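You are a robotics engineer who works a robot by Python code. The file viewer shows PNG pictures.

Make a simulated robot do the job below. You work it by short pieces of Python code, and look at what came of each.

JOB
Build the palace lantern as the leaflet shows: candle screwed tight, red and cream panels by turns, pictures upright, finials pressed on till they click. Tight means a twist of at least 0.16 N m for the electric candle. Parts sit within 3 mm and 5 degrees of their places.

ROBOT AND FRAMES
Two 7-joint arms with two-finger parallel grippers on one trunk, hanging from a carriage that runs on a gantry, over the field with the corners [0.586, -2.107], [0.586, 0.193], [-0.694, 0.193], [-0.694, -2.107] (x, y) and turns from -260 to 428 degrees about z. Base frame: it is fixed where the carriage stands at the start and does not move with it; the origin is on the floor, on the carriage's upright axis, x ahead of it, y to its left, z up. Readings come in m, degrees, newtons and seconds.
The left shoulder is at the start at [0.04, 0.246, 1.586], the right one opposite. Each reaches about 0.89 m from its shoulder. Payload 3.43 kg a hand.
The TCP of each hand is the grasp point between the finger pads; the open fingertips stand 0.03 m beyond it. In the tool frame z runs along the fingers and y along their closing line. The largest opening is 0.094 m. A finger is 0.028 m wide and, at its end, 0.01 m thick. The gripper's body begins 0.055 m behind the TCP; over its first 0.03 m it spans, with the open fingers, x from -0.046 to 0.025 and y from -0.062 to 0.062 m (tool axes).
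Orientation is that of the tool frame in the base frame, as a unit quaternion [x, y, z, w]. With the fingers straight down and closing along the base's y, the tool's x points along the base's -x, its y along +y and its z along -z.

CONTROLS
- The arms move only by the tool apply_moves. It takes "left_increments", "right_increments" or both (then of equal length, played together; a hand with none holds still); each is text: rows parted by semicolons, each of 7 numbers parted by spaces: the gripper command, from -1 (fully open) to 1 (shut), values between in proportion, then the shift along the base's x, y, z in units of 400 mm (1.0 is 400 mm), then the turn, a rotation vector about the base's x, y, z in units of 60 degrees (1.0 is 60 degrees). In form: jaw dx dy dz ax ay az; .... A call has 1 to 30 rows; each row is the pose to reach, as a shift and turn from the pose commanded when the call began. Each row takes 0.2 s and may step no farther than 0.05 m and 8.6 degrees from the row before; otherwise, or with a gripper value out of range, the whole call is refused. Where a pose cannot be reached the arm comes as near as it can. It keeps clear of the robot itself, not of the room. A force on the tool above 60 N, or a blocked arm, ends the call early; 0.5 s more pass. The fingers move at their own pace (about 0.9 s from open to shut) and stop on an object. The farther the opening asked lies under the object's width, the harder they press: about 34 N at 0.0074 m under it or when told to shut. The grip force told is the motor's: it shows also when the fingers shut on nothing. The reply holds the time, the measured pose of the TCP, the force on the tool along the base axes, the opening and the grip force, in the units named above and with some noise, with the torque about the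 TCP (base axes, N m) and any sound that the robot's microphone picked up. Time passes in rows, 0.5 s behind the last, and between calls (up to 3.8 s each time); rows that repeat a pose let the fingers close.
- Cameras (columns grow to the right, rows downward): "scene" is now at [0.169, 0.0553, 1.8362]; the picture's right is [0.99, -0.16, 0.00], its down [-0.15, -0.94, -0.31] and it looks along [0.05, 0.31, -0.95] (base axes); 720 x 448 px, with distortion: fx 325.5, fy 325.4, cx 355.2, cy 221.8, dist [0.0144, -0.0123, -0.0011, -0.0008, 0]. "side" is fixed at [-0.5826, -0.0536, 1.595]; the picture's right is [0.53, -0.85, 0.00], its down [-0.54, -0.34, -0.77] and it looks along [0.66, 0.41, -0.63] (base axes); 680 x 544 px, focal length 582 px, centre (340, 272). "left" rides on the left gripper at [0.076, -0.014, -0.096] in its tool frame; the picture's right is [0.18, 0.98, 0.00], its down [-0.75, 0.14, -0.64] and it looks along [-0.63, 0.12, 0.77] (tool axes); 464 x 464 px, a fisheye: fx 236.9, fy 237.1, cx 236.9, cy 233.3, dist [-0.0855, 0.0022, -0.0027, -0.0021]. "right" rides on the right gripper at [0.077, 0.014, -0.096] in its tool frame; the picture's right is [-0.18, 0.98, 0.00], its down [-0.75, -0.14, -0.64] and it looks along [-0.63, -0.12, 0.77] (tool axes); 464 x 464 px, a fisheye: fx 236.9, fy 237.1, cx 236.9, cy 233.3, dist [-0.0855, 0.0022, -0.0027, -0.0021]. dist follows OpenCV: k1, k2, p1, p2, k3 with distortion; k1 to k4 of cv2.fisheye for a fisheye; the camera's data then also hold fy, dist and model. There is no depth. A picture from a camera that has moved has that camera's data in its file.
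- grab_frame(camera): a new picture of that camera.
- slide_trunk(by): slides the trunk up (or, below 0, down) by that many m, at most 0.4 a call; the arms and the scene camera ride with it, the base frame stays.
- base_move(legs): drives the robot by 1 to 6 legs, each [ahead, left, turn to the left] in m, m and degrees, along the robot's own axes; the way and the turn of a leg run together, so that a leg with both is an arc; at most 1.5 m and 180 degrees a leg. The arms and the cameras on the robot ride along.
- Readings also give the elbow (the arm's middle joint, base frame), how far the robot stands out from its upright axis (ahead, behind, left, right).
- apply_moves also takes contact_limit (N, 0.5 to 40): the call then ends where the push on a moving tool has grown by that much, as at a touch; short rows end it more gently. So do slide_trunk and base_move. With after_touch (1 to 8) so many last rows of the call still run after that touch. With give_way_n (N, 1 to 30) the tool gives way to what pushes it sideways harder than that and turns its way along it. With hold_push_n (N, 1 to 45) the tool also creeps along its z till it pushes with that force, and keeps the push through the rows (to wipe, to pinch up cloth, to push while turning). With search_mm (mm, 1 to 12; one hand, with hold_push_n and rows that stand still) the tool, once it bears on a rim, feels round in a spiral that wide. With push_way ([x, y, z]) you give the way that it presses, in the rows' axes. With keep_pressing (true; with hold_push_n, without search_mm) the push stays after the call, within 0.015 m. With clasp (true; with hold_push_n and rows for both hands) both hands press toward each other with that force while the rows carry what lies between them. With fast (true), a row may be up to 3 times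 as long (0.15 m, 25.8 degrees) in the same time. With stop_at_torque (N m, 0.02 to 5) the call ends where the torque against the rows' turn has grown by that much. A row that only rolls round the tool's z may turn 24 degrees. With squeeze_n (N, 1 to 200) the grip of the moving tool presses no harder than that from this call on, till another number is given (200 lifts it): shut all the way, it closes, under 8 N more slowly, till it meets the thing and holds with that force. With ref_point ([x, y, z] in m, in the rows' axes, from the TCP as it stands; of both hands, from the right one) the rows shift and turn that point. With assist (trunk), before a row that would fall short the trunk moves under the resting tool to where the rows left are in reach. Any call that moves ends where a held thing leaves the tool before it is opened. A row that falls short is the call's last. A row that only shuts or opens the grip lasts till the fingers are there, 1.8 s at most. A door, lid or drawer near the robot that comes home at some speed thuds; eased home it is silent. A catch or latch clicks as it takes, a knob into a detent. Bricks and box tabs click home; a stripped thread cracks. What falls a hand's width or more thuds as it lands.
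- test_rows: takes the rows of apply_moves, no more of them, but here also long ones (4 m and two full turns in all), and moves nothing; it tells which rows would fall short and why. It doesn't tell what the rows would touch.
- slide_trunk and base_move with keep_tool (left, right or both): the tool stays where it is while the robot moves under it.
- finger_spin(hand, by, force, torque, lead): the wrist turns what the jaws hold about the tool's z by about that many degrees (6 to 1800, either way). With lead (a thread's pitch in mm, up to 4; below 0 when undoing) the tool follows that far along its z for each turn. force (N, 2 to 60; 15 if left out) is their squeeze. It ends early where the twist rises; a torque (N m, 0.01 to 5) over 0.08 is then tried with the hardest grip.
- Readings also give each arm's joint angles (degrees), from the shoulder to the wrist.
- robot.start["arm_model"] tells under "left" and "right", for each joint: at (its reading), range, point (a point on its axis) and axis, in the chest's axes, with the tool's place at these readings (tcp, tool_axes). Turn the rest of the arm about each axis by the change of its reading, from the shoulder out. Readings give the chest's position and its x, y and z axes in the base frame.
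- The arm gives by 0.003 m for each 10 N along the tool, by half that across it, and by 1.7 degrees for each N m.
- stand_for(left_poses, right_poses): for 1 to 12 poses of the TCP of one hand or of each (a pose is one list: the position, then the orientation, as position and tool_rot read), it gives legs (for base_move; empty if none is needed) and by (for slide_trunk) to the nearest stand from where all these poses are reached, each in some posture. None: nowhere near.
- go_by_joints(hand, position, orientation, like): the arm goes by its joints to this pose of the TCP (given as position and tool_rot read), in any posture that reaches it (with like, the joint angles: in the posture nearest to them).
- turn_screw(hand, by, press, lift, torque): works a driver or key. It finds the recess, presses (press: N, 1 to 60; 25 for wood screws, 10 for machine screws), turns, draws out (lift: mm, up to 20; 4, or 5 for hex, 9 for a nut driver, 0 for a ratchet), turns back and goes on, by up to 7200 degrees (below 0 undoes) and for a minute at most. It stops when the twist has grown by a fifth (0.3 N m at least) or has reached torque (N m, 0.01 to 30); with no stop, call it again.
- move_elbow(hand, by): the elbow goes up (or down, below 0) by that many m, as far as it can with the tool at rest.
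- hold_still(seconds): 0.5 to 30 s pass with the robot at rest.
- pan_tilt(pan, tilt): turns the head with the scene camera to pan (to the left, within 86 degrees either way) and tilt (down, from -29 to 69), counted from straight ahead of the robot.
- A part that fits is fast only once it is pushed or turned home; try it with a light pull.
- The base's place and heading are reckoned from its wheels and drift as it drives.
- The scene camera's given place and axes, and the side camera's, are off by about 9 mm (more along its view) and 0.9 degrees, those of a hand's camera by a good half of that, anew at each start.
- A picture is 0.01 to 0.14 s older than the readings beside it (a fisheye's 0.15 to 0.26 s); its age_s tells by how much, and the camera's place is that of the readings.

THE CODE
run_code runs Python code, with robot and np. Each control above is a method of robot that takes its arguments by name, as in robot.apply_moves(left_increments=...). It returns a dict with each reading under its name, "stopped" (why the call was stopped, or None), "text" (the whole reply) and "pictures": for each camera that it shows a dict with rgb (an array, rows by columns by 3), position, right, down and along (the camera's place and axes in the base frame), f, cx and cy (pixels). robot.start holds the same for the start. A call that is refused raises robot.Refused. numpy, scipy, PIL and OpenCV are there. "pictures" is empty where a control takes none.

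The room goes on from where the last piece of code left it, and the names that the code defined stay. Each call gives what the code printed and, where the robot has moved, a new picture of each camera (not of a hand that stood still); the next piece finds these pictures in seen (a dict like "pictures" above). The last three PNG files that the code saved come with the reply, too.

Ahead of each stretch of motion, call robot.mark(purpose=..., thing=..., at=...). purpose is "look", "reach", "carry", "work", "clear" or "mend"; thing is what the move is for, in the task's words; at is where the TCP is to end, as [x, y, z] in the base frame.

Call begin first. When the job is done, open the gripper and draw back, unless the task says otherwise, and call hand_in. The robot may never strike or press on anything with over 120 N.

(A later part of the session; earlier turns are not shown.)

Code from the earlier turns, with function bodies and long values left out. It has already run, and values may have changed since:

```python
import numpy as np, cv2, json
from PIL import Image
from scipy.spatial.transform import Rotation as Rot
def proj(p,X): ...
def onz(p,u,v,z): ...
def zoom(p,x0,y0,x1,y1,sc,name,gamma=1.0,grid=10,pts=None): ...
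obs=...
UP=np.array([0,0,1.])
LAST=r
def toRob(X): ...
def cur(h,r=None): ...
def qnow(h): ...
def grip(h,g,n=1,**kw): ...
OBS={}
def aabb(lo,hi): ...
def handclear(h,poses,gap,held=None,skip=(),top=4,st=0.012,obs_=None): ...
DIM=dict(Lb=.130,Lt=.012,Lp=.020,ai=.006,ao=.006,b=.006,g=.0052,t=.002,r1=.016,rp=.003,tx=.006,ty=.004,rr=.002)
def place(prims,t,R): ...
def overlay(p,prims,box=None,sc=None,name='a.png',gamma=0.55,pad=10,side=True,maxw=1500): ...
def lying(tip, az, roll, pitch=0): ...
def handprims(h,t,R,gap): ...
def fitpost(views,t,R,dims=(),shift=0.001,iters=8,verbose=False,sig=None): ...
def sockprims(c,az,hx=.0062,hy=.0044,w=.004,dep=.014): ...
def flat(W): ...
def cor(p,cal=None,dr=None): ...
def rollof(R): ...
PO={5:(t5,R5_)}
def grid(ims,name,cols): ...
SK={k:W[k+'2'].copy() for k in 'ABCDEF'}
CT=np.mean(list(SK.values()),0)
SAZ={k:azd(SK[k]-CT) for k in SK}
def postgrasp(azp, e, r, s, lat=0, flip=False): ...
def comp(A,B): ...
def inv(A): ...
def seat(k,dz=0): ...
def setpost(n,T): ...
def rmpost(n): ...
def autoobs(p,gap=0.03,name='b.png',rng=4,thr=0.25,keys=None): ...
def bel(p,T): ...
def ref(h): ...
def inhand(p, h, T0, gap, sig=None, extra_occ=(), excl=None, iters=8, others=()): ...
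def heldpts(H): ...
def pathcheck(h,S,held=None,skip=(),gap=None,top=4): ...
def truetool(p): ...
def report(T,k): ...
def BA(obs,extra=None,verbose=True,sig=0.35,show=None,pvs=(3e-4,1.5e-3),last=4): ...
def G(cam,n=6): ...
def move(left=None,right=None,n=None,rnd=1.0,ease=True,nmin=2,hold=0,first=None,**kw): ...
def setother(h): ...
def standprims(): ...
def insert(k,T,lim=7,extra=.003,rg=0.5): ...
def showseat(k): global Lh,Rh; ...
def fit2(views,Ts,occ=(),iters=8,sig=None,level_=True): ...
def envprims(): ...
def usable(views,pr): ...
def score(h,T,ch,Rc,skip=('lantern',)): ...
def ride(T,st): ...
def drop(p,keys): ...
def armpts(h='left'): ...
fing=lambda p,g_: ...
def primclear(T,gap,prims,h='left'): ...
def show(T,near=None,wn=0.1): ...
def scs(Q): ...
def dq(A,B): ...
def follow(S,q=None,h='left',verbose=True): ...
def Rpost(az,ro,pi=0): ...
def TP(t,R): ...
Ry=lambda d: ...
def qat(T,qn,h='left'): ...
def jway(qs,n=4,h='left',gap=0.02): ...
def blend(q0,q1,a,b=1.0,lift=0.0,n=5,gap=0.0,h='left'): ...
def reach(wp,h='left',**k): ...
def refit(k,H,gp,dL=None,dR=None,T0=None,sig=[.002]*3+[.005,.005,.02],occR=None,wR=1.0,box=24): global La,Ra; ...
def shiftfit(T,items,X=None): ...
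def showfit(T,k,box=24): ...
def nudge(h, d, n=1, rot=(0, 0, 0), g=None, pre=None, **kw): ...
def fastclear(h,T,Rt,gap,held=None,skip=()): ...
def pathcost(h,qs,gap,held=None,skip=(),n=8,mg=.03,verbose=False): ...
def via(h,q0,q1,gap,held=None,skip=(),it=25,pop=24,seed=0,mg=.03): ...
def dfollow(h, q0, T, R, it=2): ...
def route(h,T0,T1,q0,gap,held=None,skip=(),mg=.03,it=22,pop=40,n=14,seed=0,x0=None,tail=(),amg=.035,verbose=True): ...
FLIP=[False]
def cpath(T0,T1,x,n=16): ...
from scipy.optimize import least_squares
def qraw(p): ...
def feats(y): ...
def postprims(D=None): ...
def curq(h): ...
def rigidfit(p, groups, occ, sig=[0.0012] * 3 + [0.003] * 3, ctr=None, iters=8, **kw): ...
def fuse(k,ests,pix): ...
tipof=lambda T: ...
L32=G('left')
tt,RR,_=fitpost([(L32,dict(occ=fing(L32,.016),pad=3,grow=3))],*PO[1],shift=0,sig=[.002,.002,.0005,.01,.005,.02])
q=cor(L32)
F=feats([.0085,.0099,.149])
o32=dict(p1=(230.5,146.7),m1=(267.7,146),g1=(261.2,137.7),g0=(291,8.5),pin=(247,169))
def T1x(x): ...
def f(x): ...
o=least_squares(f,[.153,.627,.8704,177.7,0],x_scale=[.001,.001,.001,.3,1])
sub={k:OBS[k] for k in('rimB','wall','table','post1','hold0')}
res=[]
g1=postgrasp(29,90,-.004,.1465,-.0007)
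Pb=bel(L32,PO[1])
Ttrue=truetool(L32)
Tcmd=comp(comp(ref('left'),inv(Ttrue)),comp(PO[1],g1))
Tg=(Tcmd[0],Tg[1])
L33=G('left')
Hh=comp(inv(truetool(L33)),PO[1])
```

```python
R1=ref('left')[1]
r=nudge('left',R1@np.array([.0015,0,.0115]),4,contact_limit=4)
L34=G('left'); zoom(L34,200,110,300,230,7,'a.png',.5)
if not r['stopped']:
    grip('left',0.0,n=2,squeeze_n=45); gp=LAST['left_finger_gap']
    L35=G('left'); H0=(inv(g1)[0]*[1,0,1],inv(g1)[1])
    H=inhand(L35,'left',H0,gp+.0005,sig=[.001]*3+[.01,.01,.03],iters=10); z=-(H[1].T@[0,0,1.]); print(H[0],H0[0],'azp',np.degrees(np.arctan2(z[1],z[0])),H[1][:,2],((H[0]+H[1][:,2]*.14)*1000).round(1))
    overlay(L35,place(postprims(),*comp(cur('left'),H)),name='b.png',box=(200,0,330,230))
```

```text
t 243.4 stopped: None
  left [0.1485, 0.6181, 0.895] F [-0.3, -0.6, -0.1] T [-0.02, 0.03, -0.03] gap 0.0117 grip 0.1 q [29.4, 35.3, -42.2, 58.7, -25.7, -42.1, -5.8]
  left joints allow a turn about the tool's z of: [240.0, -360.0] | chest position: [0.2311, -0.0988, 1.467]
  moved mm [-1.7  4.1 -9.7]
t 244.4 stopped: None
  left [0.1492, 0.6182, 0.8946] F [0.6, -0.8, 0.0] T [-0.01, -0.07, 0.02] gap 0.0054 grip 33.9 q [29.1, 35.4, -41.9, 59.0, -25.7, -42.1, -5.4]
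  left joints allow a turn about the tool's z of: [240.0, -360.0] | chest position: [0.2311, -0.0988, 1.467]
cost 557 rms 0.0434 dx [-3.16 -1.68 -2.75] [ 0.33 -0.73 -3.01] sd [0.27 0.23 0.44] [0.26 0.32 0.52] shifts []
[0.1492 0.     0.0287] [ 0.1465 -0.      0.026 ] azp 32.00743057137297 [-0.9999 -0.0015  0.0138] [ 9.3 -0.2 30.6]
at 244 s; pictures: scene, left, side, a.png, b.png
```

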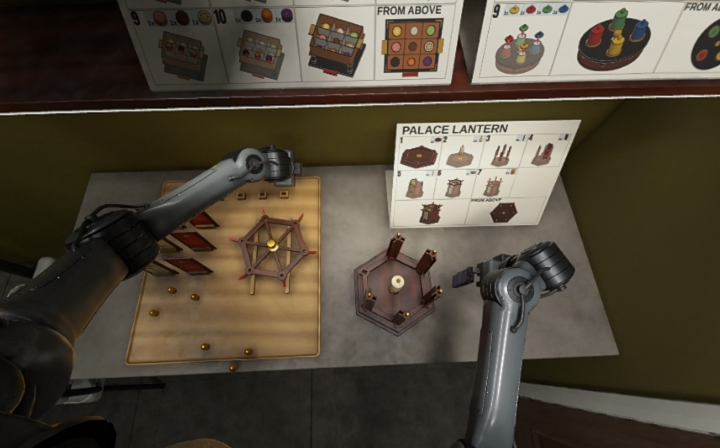

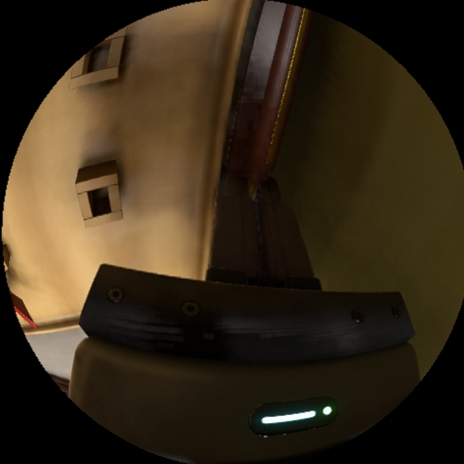

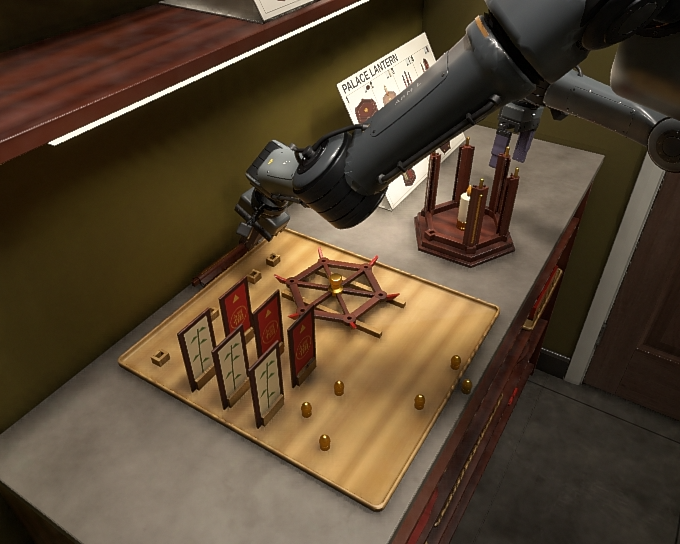

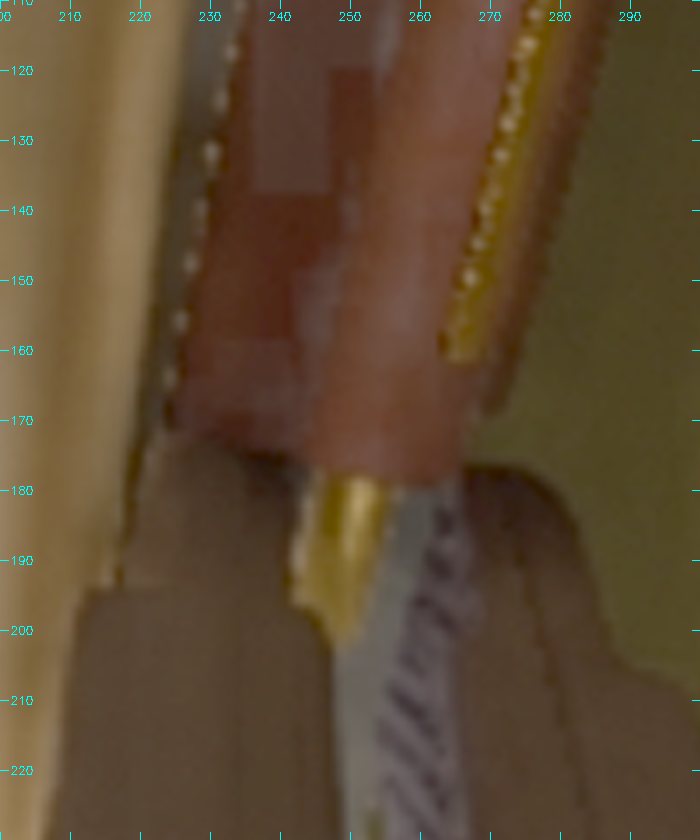

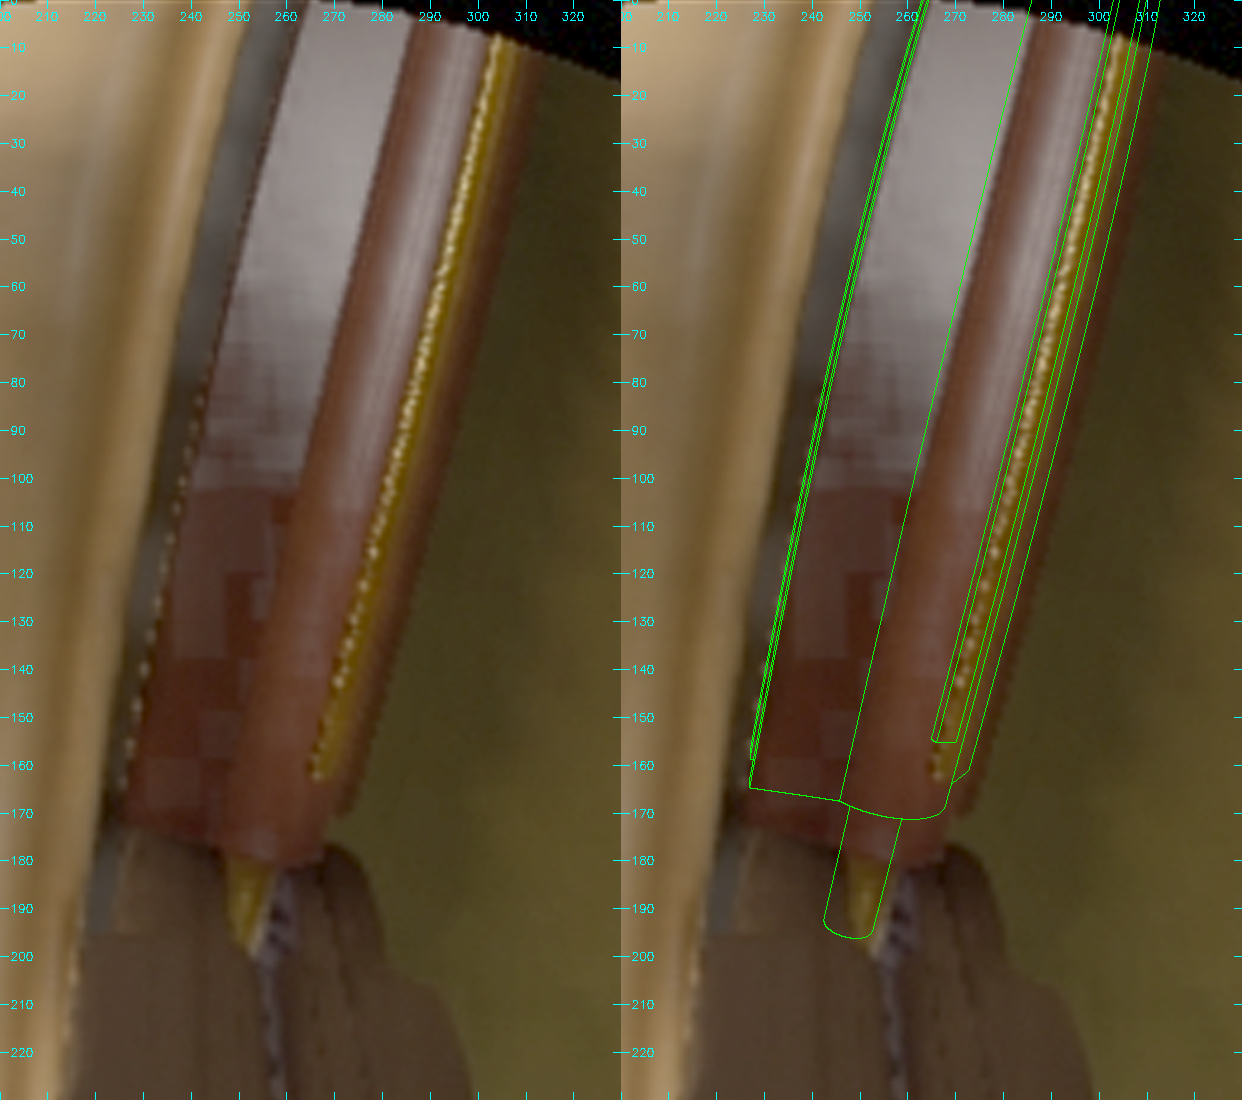

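```python
def ptfit(p,H0,pts,lines,pri=(.001,.001,.001,.015,.01,.05),extra=None):
    q=qraw(p); Tt=truetool({k:v for k,v in p.items() if k!='pv'}); c0=H0[0]+H0[1][:,2]*.14
    def Hx(x):
        R=Rot.from_rotvec([x[5],x[3],x[4]]).as_matrix()@H0[1]; return c0+x[:3]-R[:,2]*.14,R
    def f(x):
        t,R=comp(Tt,Hx(x)); r=[(proj(q,t+R@F[k])[0]-v)/.6 for k,v in pts.items()]
        for (a,b),uv in lines:
            C=proj(q,t+(F[a]+(F[b]-F[a])*np.linspace(0,1,60)[:,None])@R.T); i=np.argmin(np.linalg.norm(C[:-1]-uv,axis=1)); d=C[i+1]-C[i]; d/=np.linalg.norm(d); r.append([(d[0]*(uv[1]-C[i,1])-d[1]*(uv[0]-C[i,0]))/.6])
        return np.r_[np.concatenate(r),x/np.array(pri)]
    o=least_squares(f,np.zeros(6),x_scale=pri); print((o.x[:3]*1000).round(2),np.degrees(o.x[3:]).round(2),o.fun.round(1)); return Hx(o.x)
H=ptfit(L35,H0,dict(g1=(267,163.5),p1=(225.3,173),m1=(272.6,170)),[(('p0','p1'),(251.5,40)),(('p0','p1'),(261,5)),(('g0','g1'),(305,10)),(('g0','g1'),(291,70)),(('m0','m1'),(313,12))],pri=(.002,.0004,.001,.015,.006,.05))
z=-(H[1].T@[0,0,1.]); print(H[0],'azp',np.degrees(np.arctan2(z[1],z[0])))
overlay(L35,place(postprims(),*comp(cur('left'),H)),name='b.png',box=(200,0,330,230))
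rmpost(1); setother('left'); t1,R1=ref('left'); Rs=seat('F')[1]
Th=comp(seat('F',.026),inv(H)); Tq=comp(seat('F',.05),inv(H)); Tq=(Tq[0]-Tq[1][:,2]*.012,Tq[1]); print(Th,show(Th),handclear('left',[comp(seat('F',-.003),inv(H))],.02,top=3))
w0=(t1+[0,-.002,.014],R1,0.0); w1=(t1+[0,-.02,.05],R1,0.0); qb=dfollow('left',qnow('left'),w1[0][None,None],w1[1][None,None],4)[0][0,0]
for fl in(False,True):
    FLIP[0]=fl; rw,bx,Q=route('left',w1[:2],Tq,qb,.006,heldpts(H),tail=[Th,comp(seat('F'),inv(H))],it=28); FLIP[0]=False
    wp=[w0,w1]+[(a,b,0.0) for a,b,c in rw]+[(Th[0],Th[1],0.0)]; S,n,ok,t=reach(wp); print(n,ok,t); print(np.array([w[0] for w in rw]).round(3)); pathcheck('left',S,heldpts(H),gap=.006,top=6)
    if ok: break
```

```text
[-0.28 -0.22 -0.46] [ 0.43 -0.1   0.06] [-0.2  1.  -0.9 -0.2  1.2 -0.9  1.1  0.7 -0.6 -0.2 -0.6 -0.1 -0.5 -0.5  0.5 -0.3  0. ]
[ 0.1462 -0.0005  0.0245] azp 29.057450309938314
(array([0.3264, 0.3058, 1.0692]), array([[ 0.0075,  0.0093,  0.9999],
       [ 0.0016,  1.    , -0.0093],
       [-1.    ,  0.0017,  0.0075]])) ([-13, 17, 0, 99, -58, 17, 4], np.float64(25.0)) [(('tip', 'postE'), (0.045, 0)), (('finger', 'postE'), (0.0451, 0)), (('tip', 'postA'), (0.0534, 0))]
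len 0.37 turn 94 dj 83 hand +0.002 env 0.042 body 0.185 lim 33 j2 29 pen 0.00 qend [-10.  29. -17.  96. -39.  27.  10.]
16 True every row is in reach
[[0.178 0.552 0.984]
 [0.2   0.511 1.015]
 [0.218 0.473 1.038]
 [0.233 0.437 1.055]
 [0.249 0.403 1.067]
 [0.266 0.371 1.077]
 [0.288 0.338 1.085]
 [0.314 0.306 1.093]]
[(('held', 'wall'), (0.0095, 0)), (('body', 'wall'), (0.013, 0)), (('held', 'base'), (0.0142, 15)), (('held', 'rimB'), (0.0145, 0)), (('tip', 'wall'), (0.015, 0)), (('tip', 'rimB'), (0.0169, 0))]
at 244 s; pictures: scene, side, b.png
```

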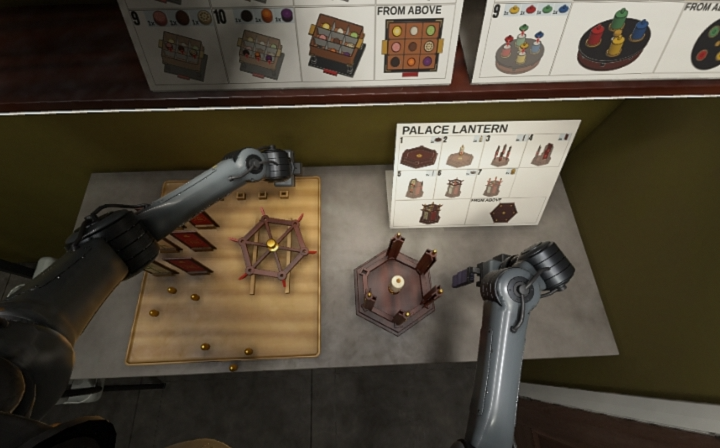

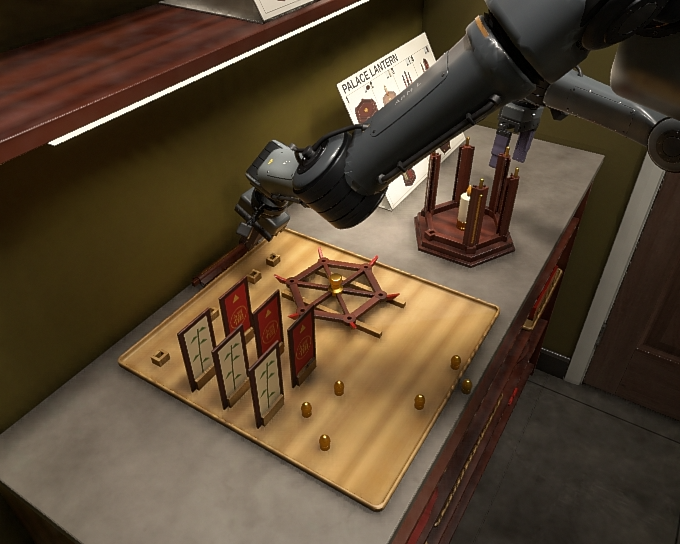

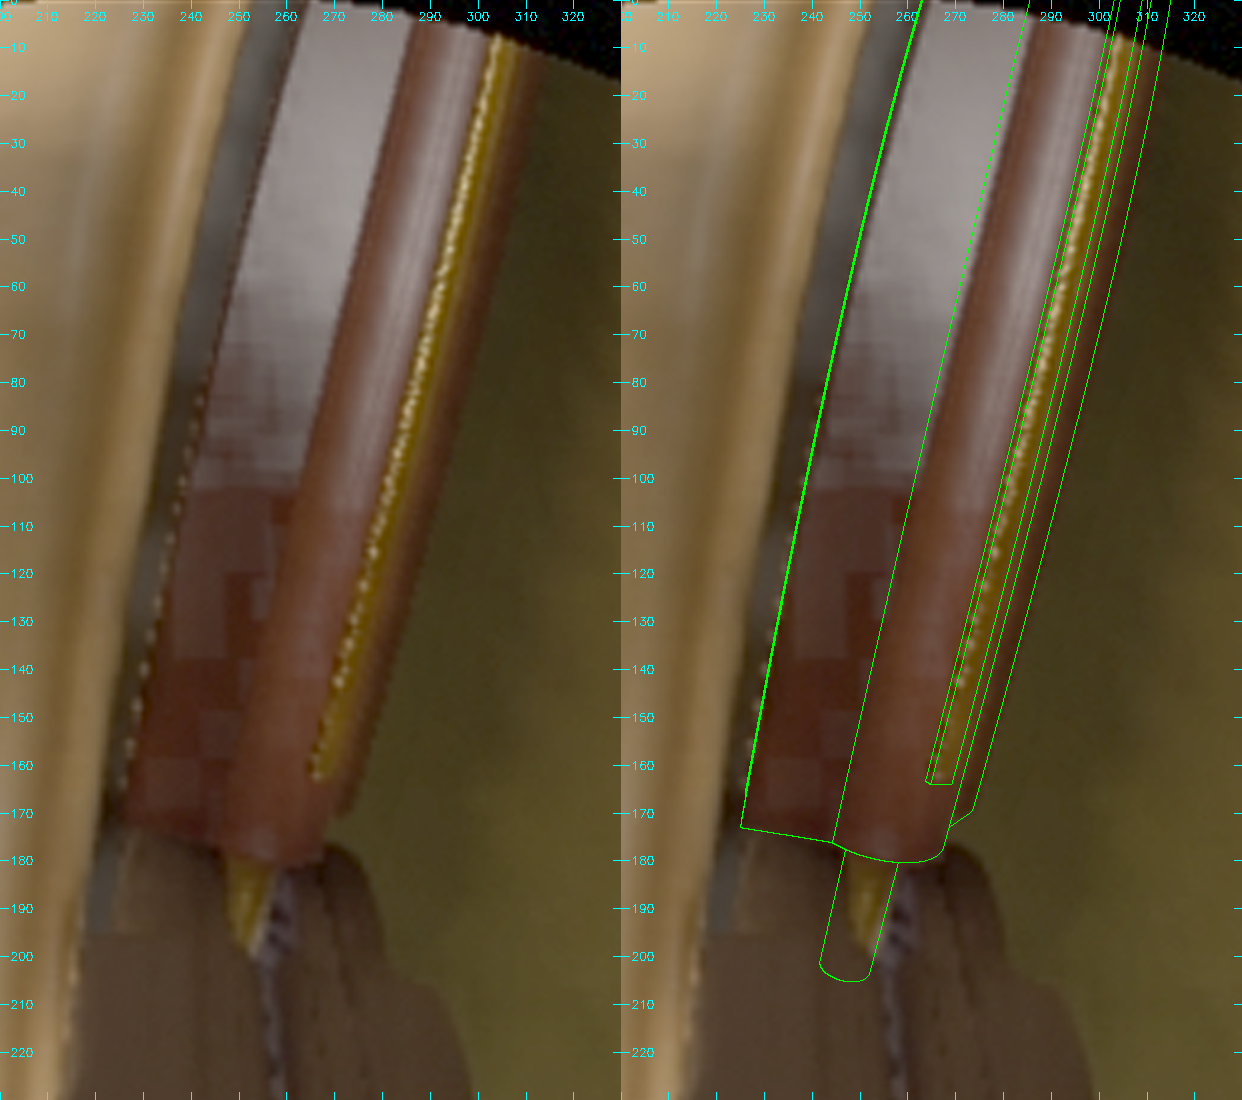

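```python
robot.mark(purpose='carry',thing='post',at=[float(v) for v in toRob(comp(seat('F'),inv(H))[0])])
move([w0,w1],n=4)
L36=G('left'); Sd=G('side'); T=comp(cur('left'),H)
a=overlay(L36,place(postprims(),*T),name=None,box=(200,0,330,230),sc=4); b=overlay(Sd,place(postprims(),*T),name=None,pad=12,sc=8)
grid([a,b],'a.png',1)
```

```text
t 245.5 stopped: None
  left [0.1472, 0.5965, 0.945] F [-0.5, -0.2, -0.9] T [-0.02, -0.04, 0.02] gap 0.0054 grip 34.2 q [24.8, 40.5, -36.2, 74.1, -34.4, -49.9, 1.9]
  left joints allow a turn about the tool's z of: [240.0, -250.0] | chest position: [0.2311, -0.0989, 1.467]
  err mm [-2.  -1.7  0.4] deg [0.   0.11 0.03]
at 245 s; pictures: scene, left, side
```

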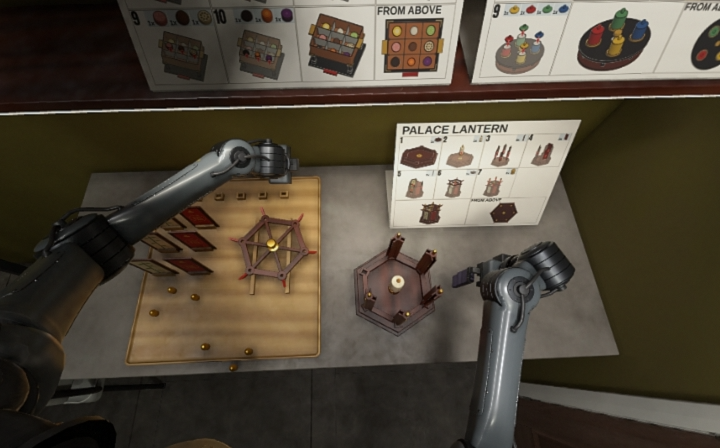

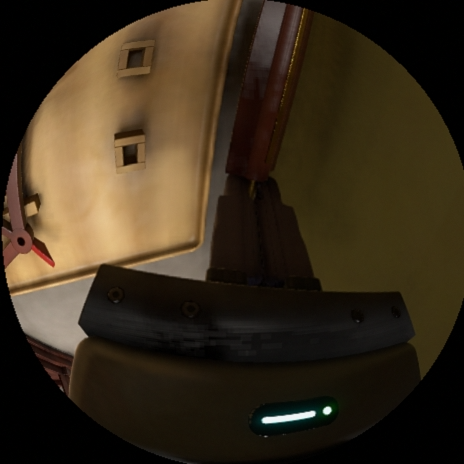

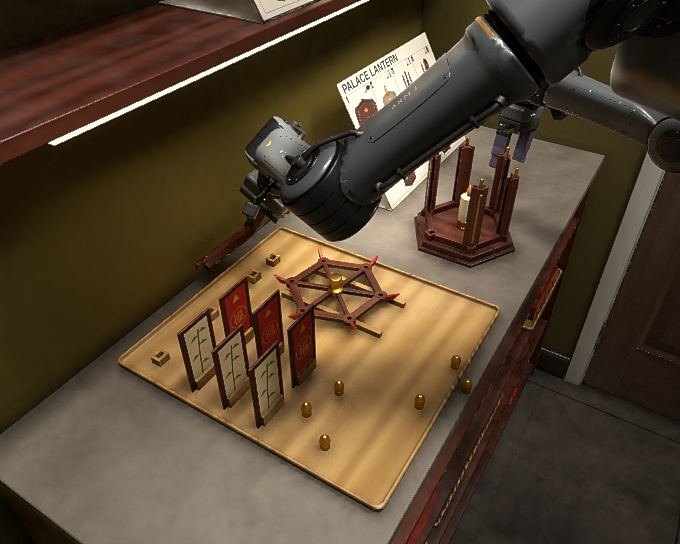

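```python
print(a.shape,b.shape)
Image.fromarray(a).save('a1.png'); Image.fromarray(b).save('b1.png')
```

```text
(920, 1040, 3) (1136, 672, 3)
at 245 s; pictures: a1.png, b1.png
```

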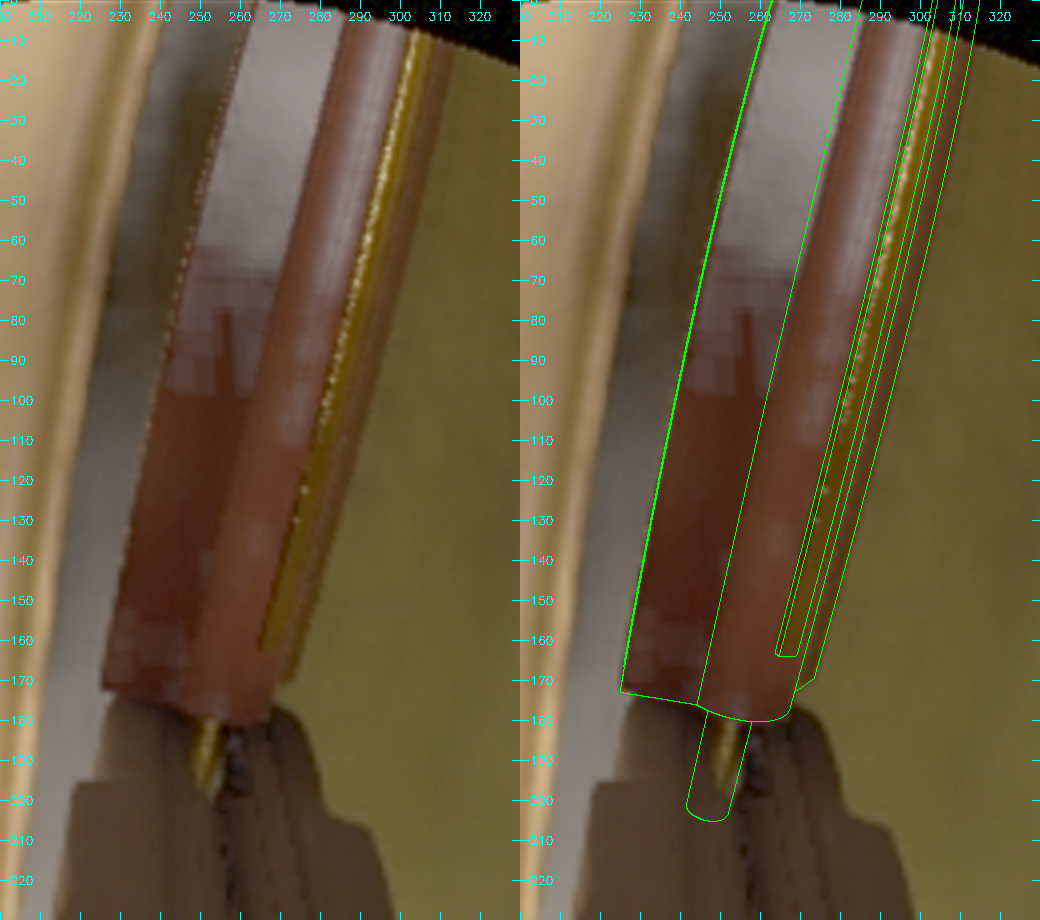

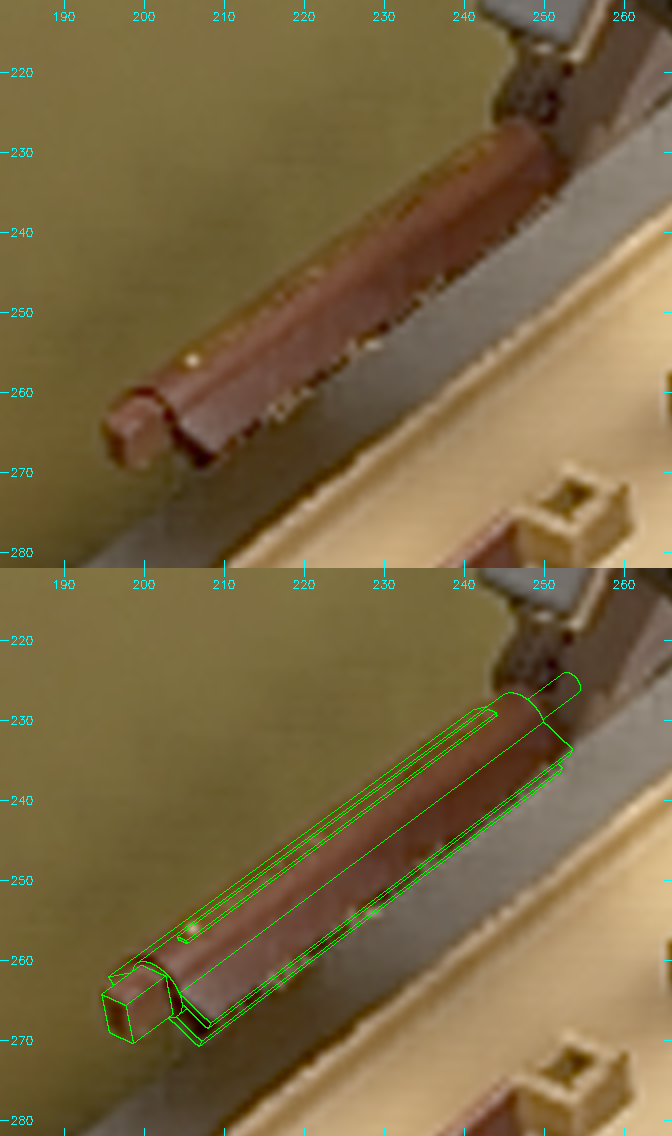

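```python
wp=[(a,b,0.0) for a,b,c in rw]+[(Th[0],Th[1],0.0)]; S,n,ok,t=reach(wp,nmin=18); print(ok)
move(wp,nmin=18)
Lh,Rh,Sc,Sd=G('left'),G('right'),G('scene',10),G('side')
T0=comp(cur('left'),H); report(T0,'F'); report(comp(curq('left'),H),'F'); report(comp(ref('left'),H),'F')
pr=standprims()+sum([sockprims(SK[k],SAZ[k]) for k in 'ABCDEF'],[])+place(postprims(),*T0)
overlay(Lh,pr,name='a.png',box=(100,0,420,235),sc=3,gamma=.45)
u,v=proj(cor(Sc),CT)[0]; overlay(Sc,pr,name='b.png',box=(int(u)-50,int(v)-60,int(u)+50,int(v)+50),sc=7)
overlay(Rh,pr,name='c.png',box=(370,110,464,230),sc=7)
```

```text
True
t 249.4 stopped: None
  left [0.3267, 0.309, 1.0699] F [0.3, 0.1, -0.4] T [0.01, 0.01, -0.02] gap 0.0054 grip 34.4 q [-10.9, 30.9, -15.7, 100.6, -38.5, 24.2, 13.6]
  left joints allow a turn about the tool's z of: [210.0, -170.0] | chest position: [0.231, -0.0988, 1.467]
  err mm [1.1 2.3 0.7] deg [ 0.31  0.11 -0.26]
tenon tip - socket mm [ 0.83  3.02 13.65] (rad,tan) [ 0.77 -3.03] rot [ 0.31  0.11 -0.26]
tenon tip - socket mm [ 0.8   2.83 12.78] (rad,tan) [ 0.71 -2.85] rot [ 0.29  0.19 -0.33]
tenon tip - socket mm [ 0.25  0.91 13.2 ] (rad,tan) [ 0.23 -0.91] rot [ 0.09  0.03 -0.08]
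at 249 s; pictures: scene, left, side, a.png, b.png, c.png
```

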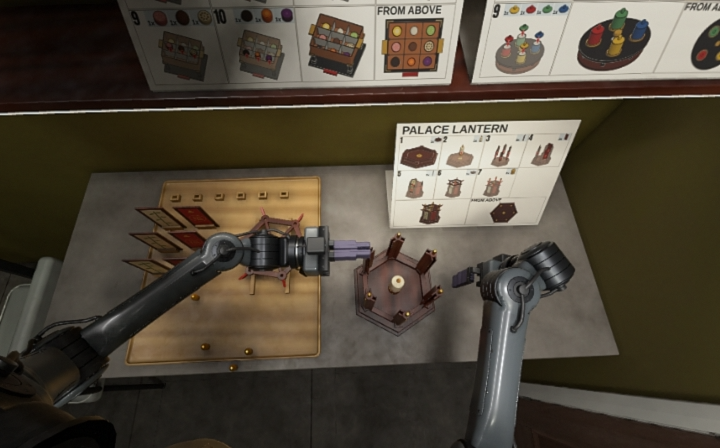

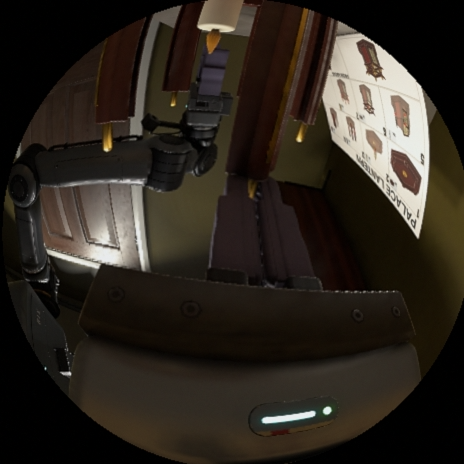

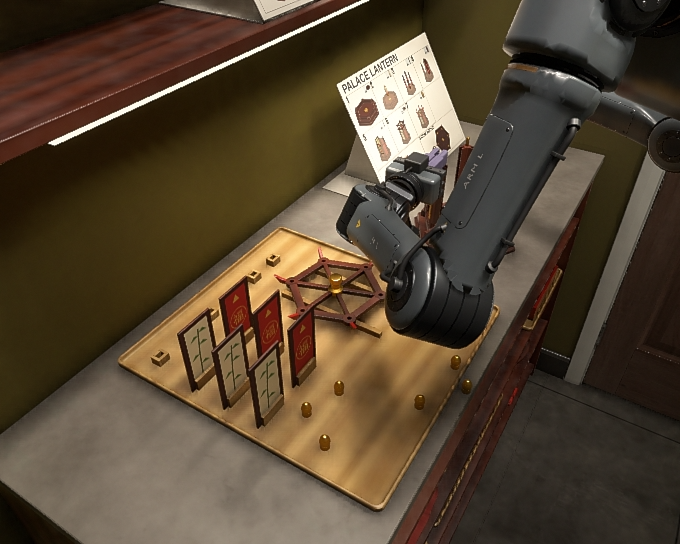

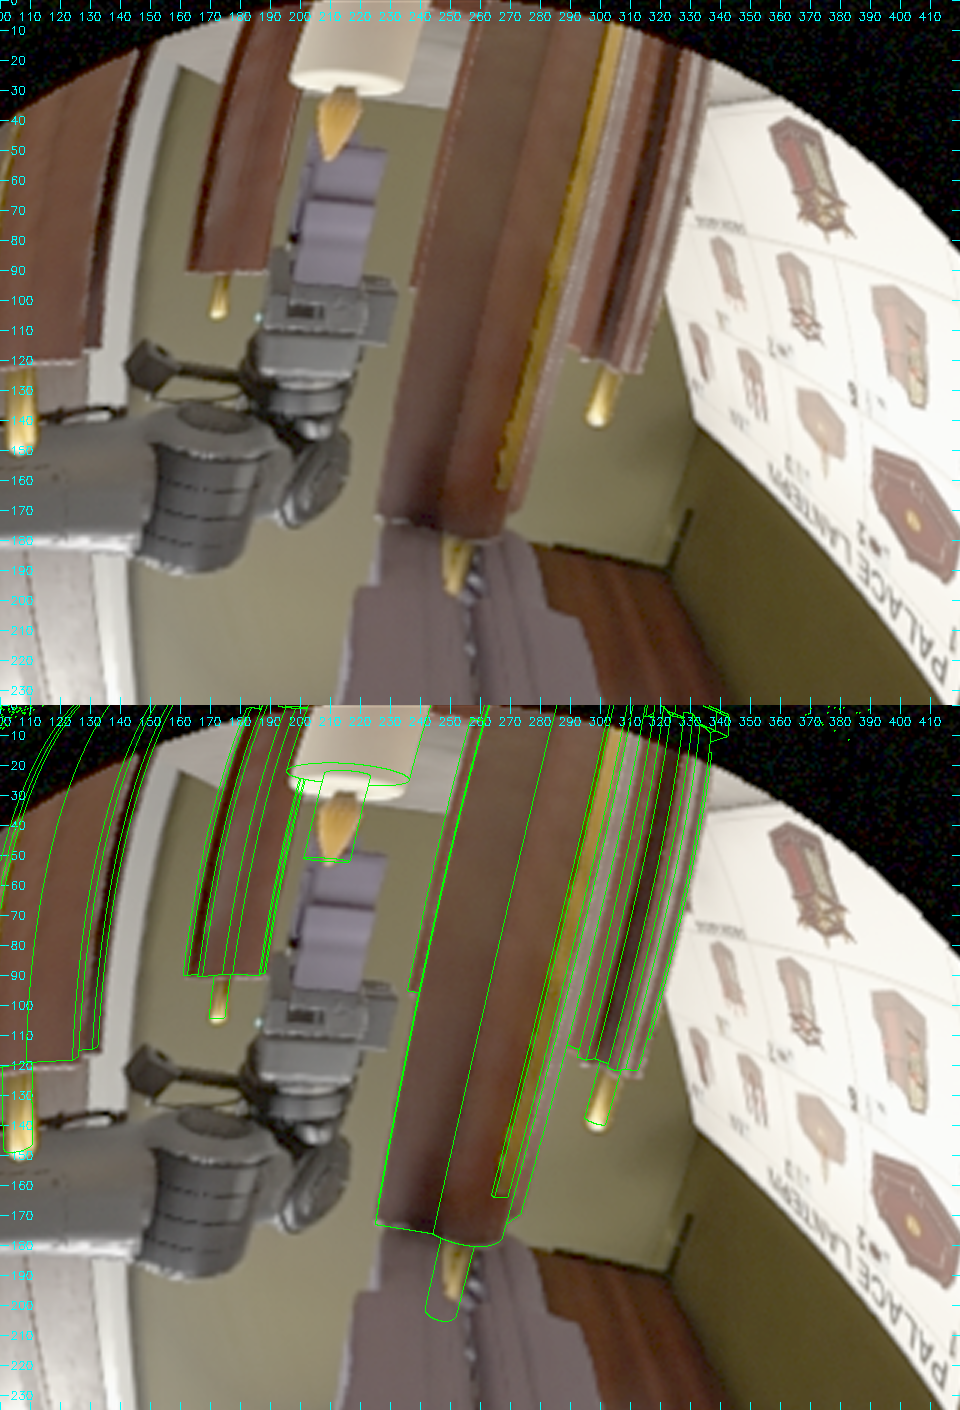

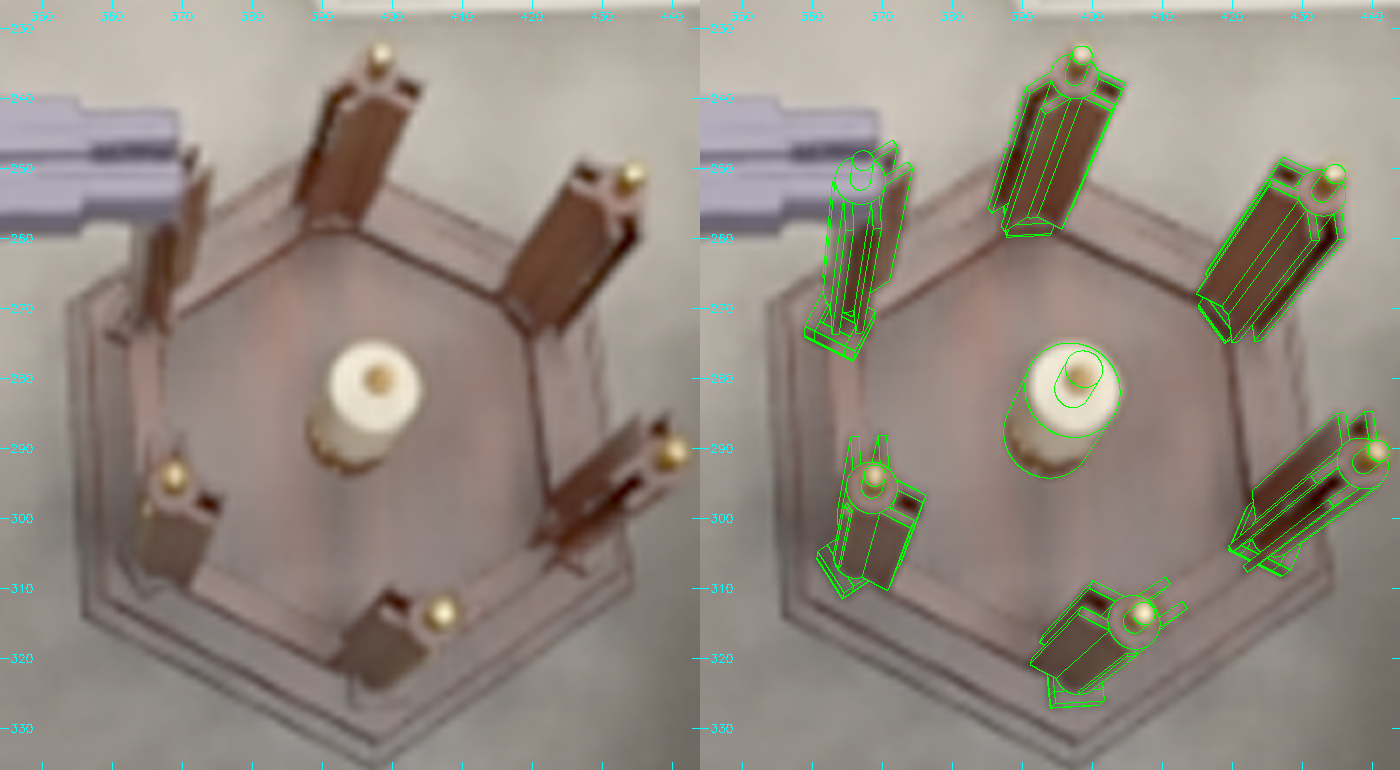

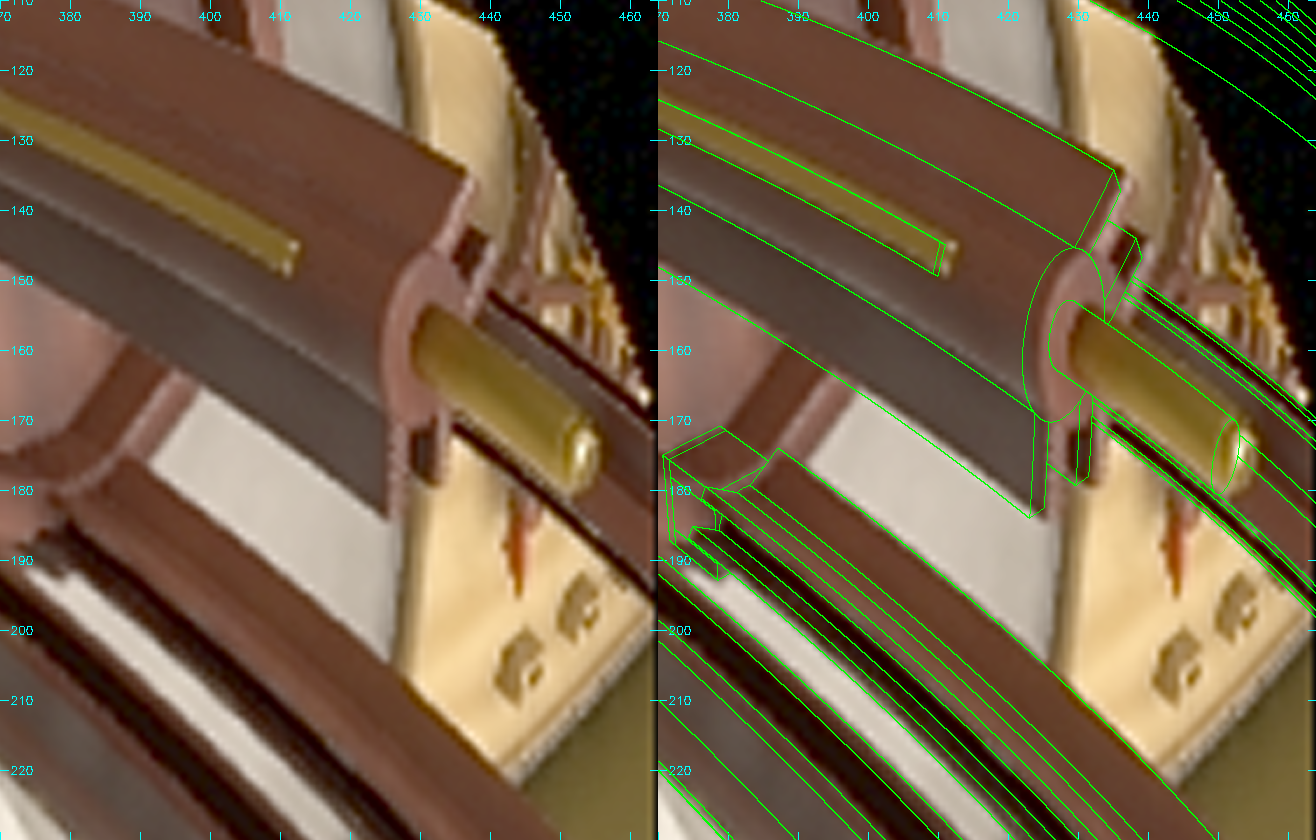

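```python
DIM['Lb']=.1308; F=feats([.0085,.0099,.1498])
H=(H[0]-H[1][:,2]*.0008,H[1]); T0=comp(cur('left'),H)
grp=lambda ks:[place(postprims(),*seat(k)) for k in ks]
D_=rigidfit(Lh,grp('ACD'),place(postprims(),*T0)+standprims()[-2:]+handprims('left',*cur('left'),gp),pad=3,grow=3)
TL=comp(inv(D_),T0); report(TL,'F')
Ds=rigidfit(Sc,grp('ABCDE'),standprims()[-2:],sig=[.003,.003,.001,.0005,.0005,.005],ctr=CT,pad=2,grow=1)
Df=rigidfit(Sc,[place(postprims(),*comp(Ds,TL))],handprims('left',*cur('left'),gp),sig=[.003,.001,.0005,.002,.01,.002],ctr=TL[0]+UP*.14,pad=2,grow=2)
TS=comp(inv(Ds),comp(Df,comp(Ds,TL))); report(TS,'F')
u,v=proj(cor(Sc),SK['F']+UP*.06)[0]; overlay(Sc,place(postprims(),*comp(Ds,TS))+place(sockprims(SK['F'],SAZ['F']),*Ds),name='b.png',box=(int(u)-16,int(v)-22,int(u)+16,int(v)+22),sc=22)
overlay(Rh,place(postprims(),*TS)+standprims(),name='c.png',box=(410,130,464,210),sc=12)
```

```text
rigid [-0.67  0.61  0.65] [ 0.12  0.06 -0.  ] sd [0.29 0.41 0.5 ] rms 0.042
tenon tip - socket mm [ 1.59  2.24 12.29] (rad,tan) [-0.28 -2.73] rot [ 0.19  0.05 -0.26]
rigid [ 0.02  0.05 -0.23] [-0.    0.   -0.08] sd [0.28 0.32 0.79] rms 0.033
rigid [ 0.37 -0.03  0.  ] [-0.    0.18  0.  ] sd [0.87 0.87 0.5 ] rms 0.033
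tenon tip - socket mm [ 1.48  2.21 12.3 ] (rad,tan) [-0.19 -2.65] rot [ 0.19  0.23 -0.25]
at 249 s; pictures: b.png, c.png
```

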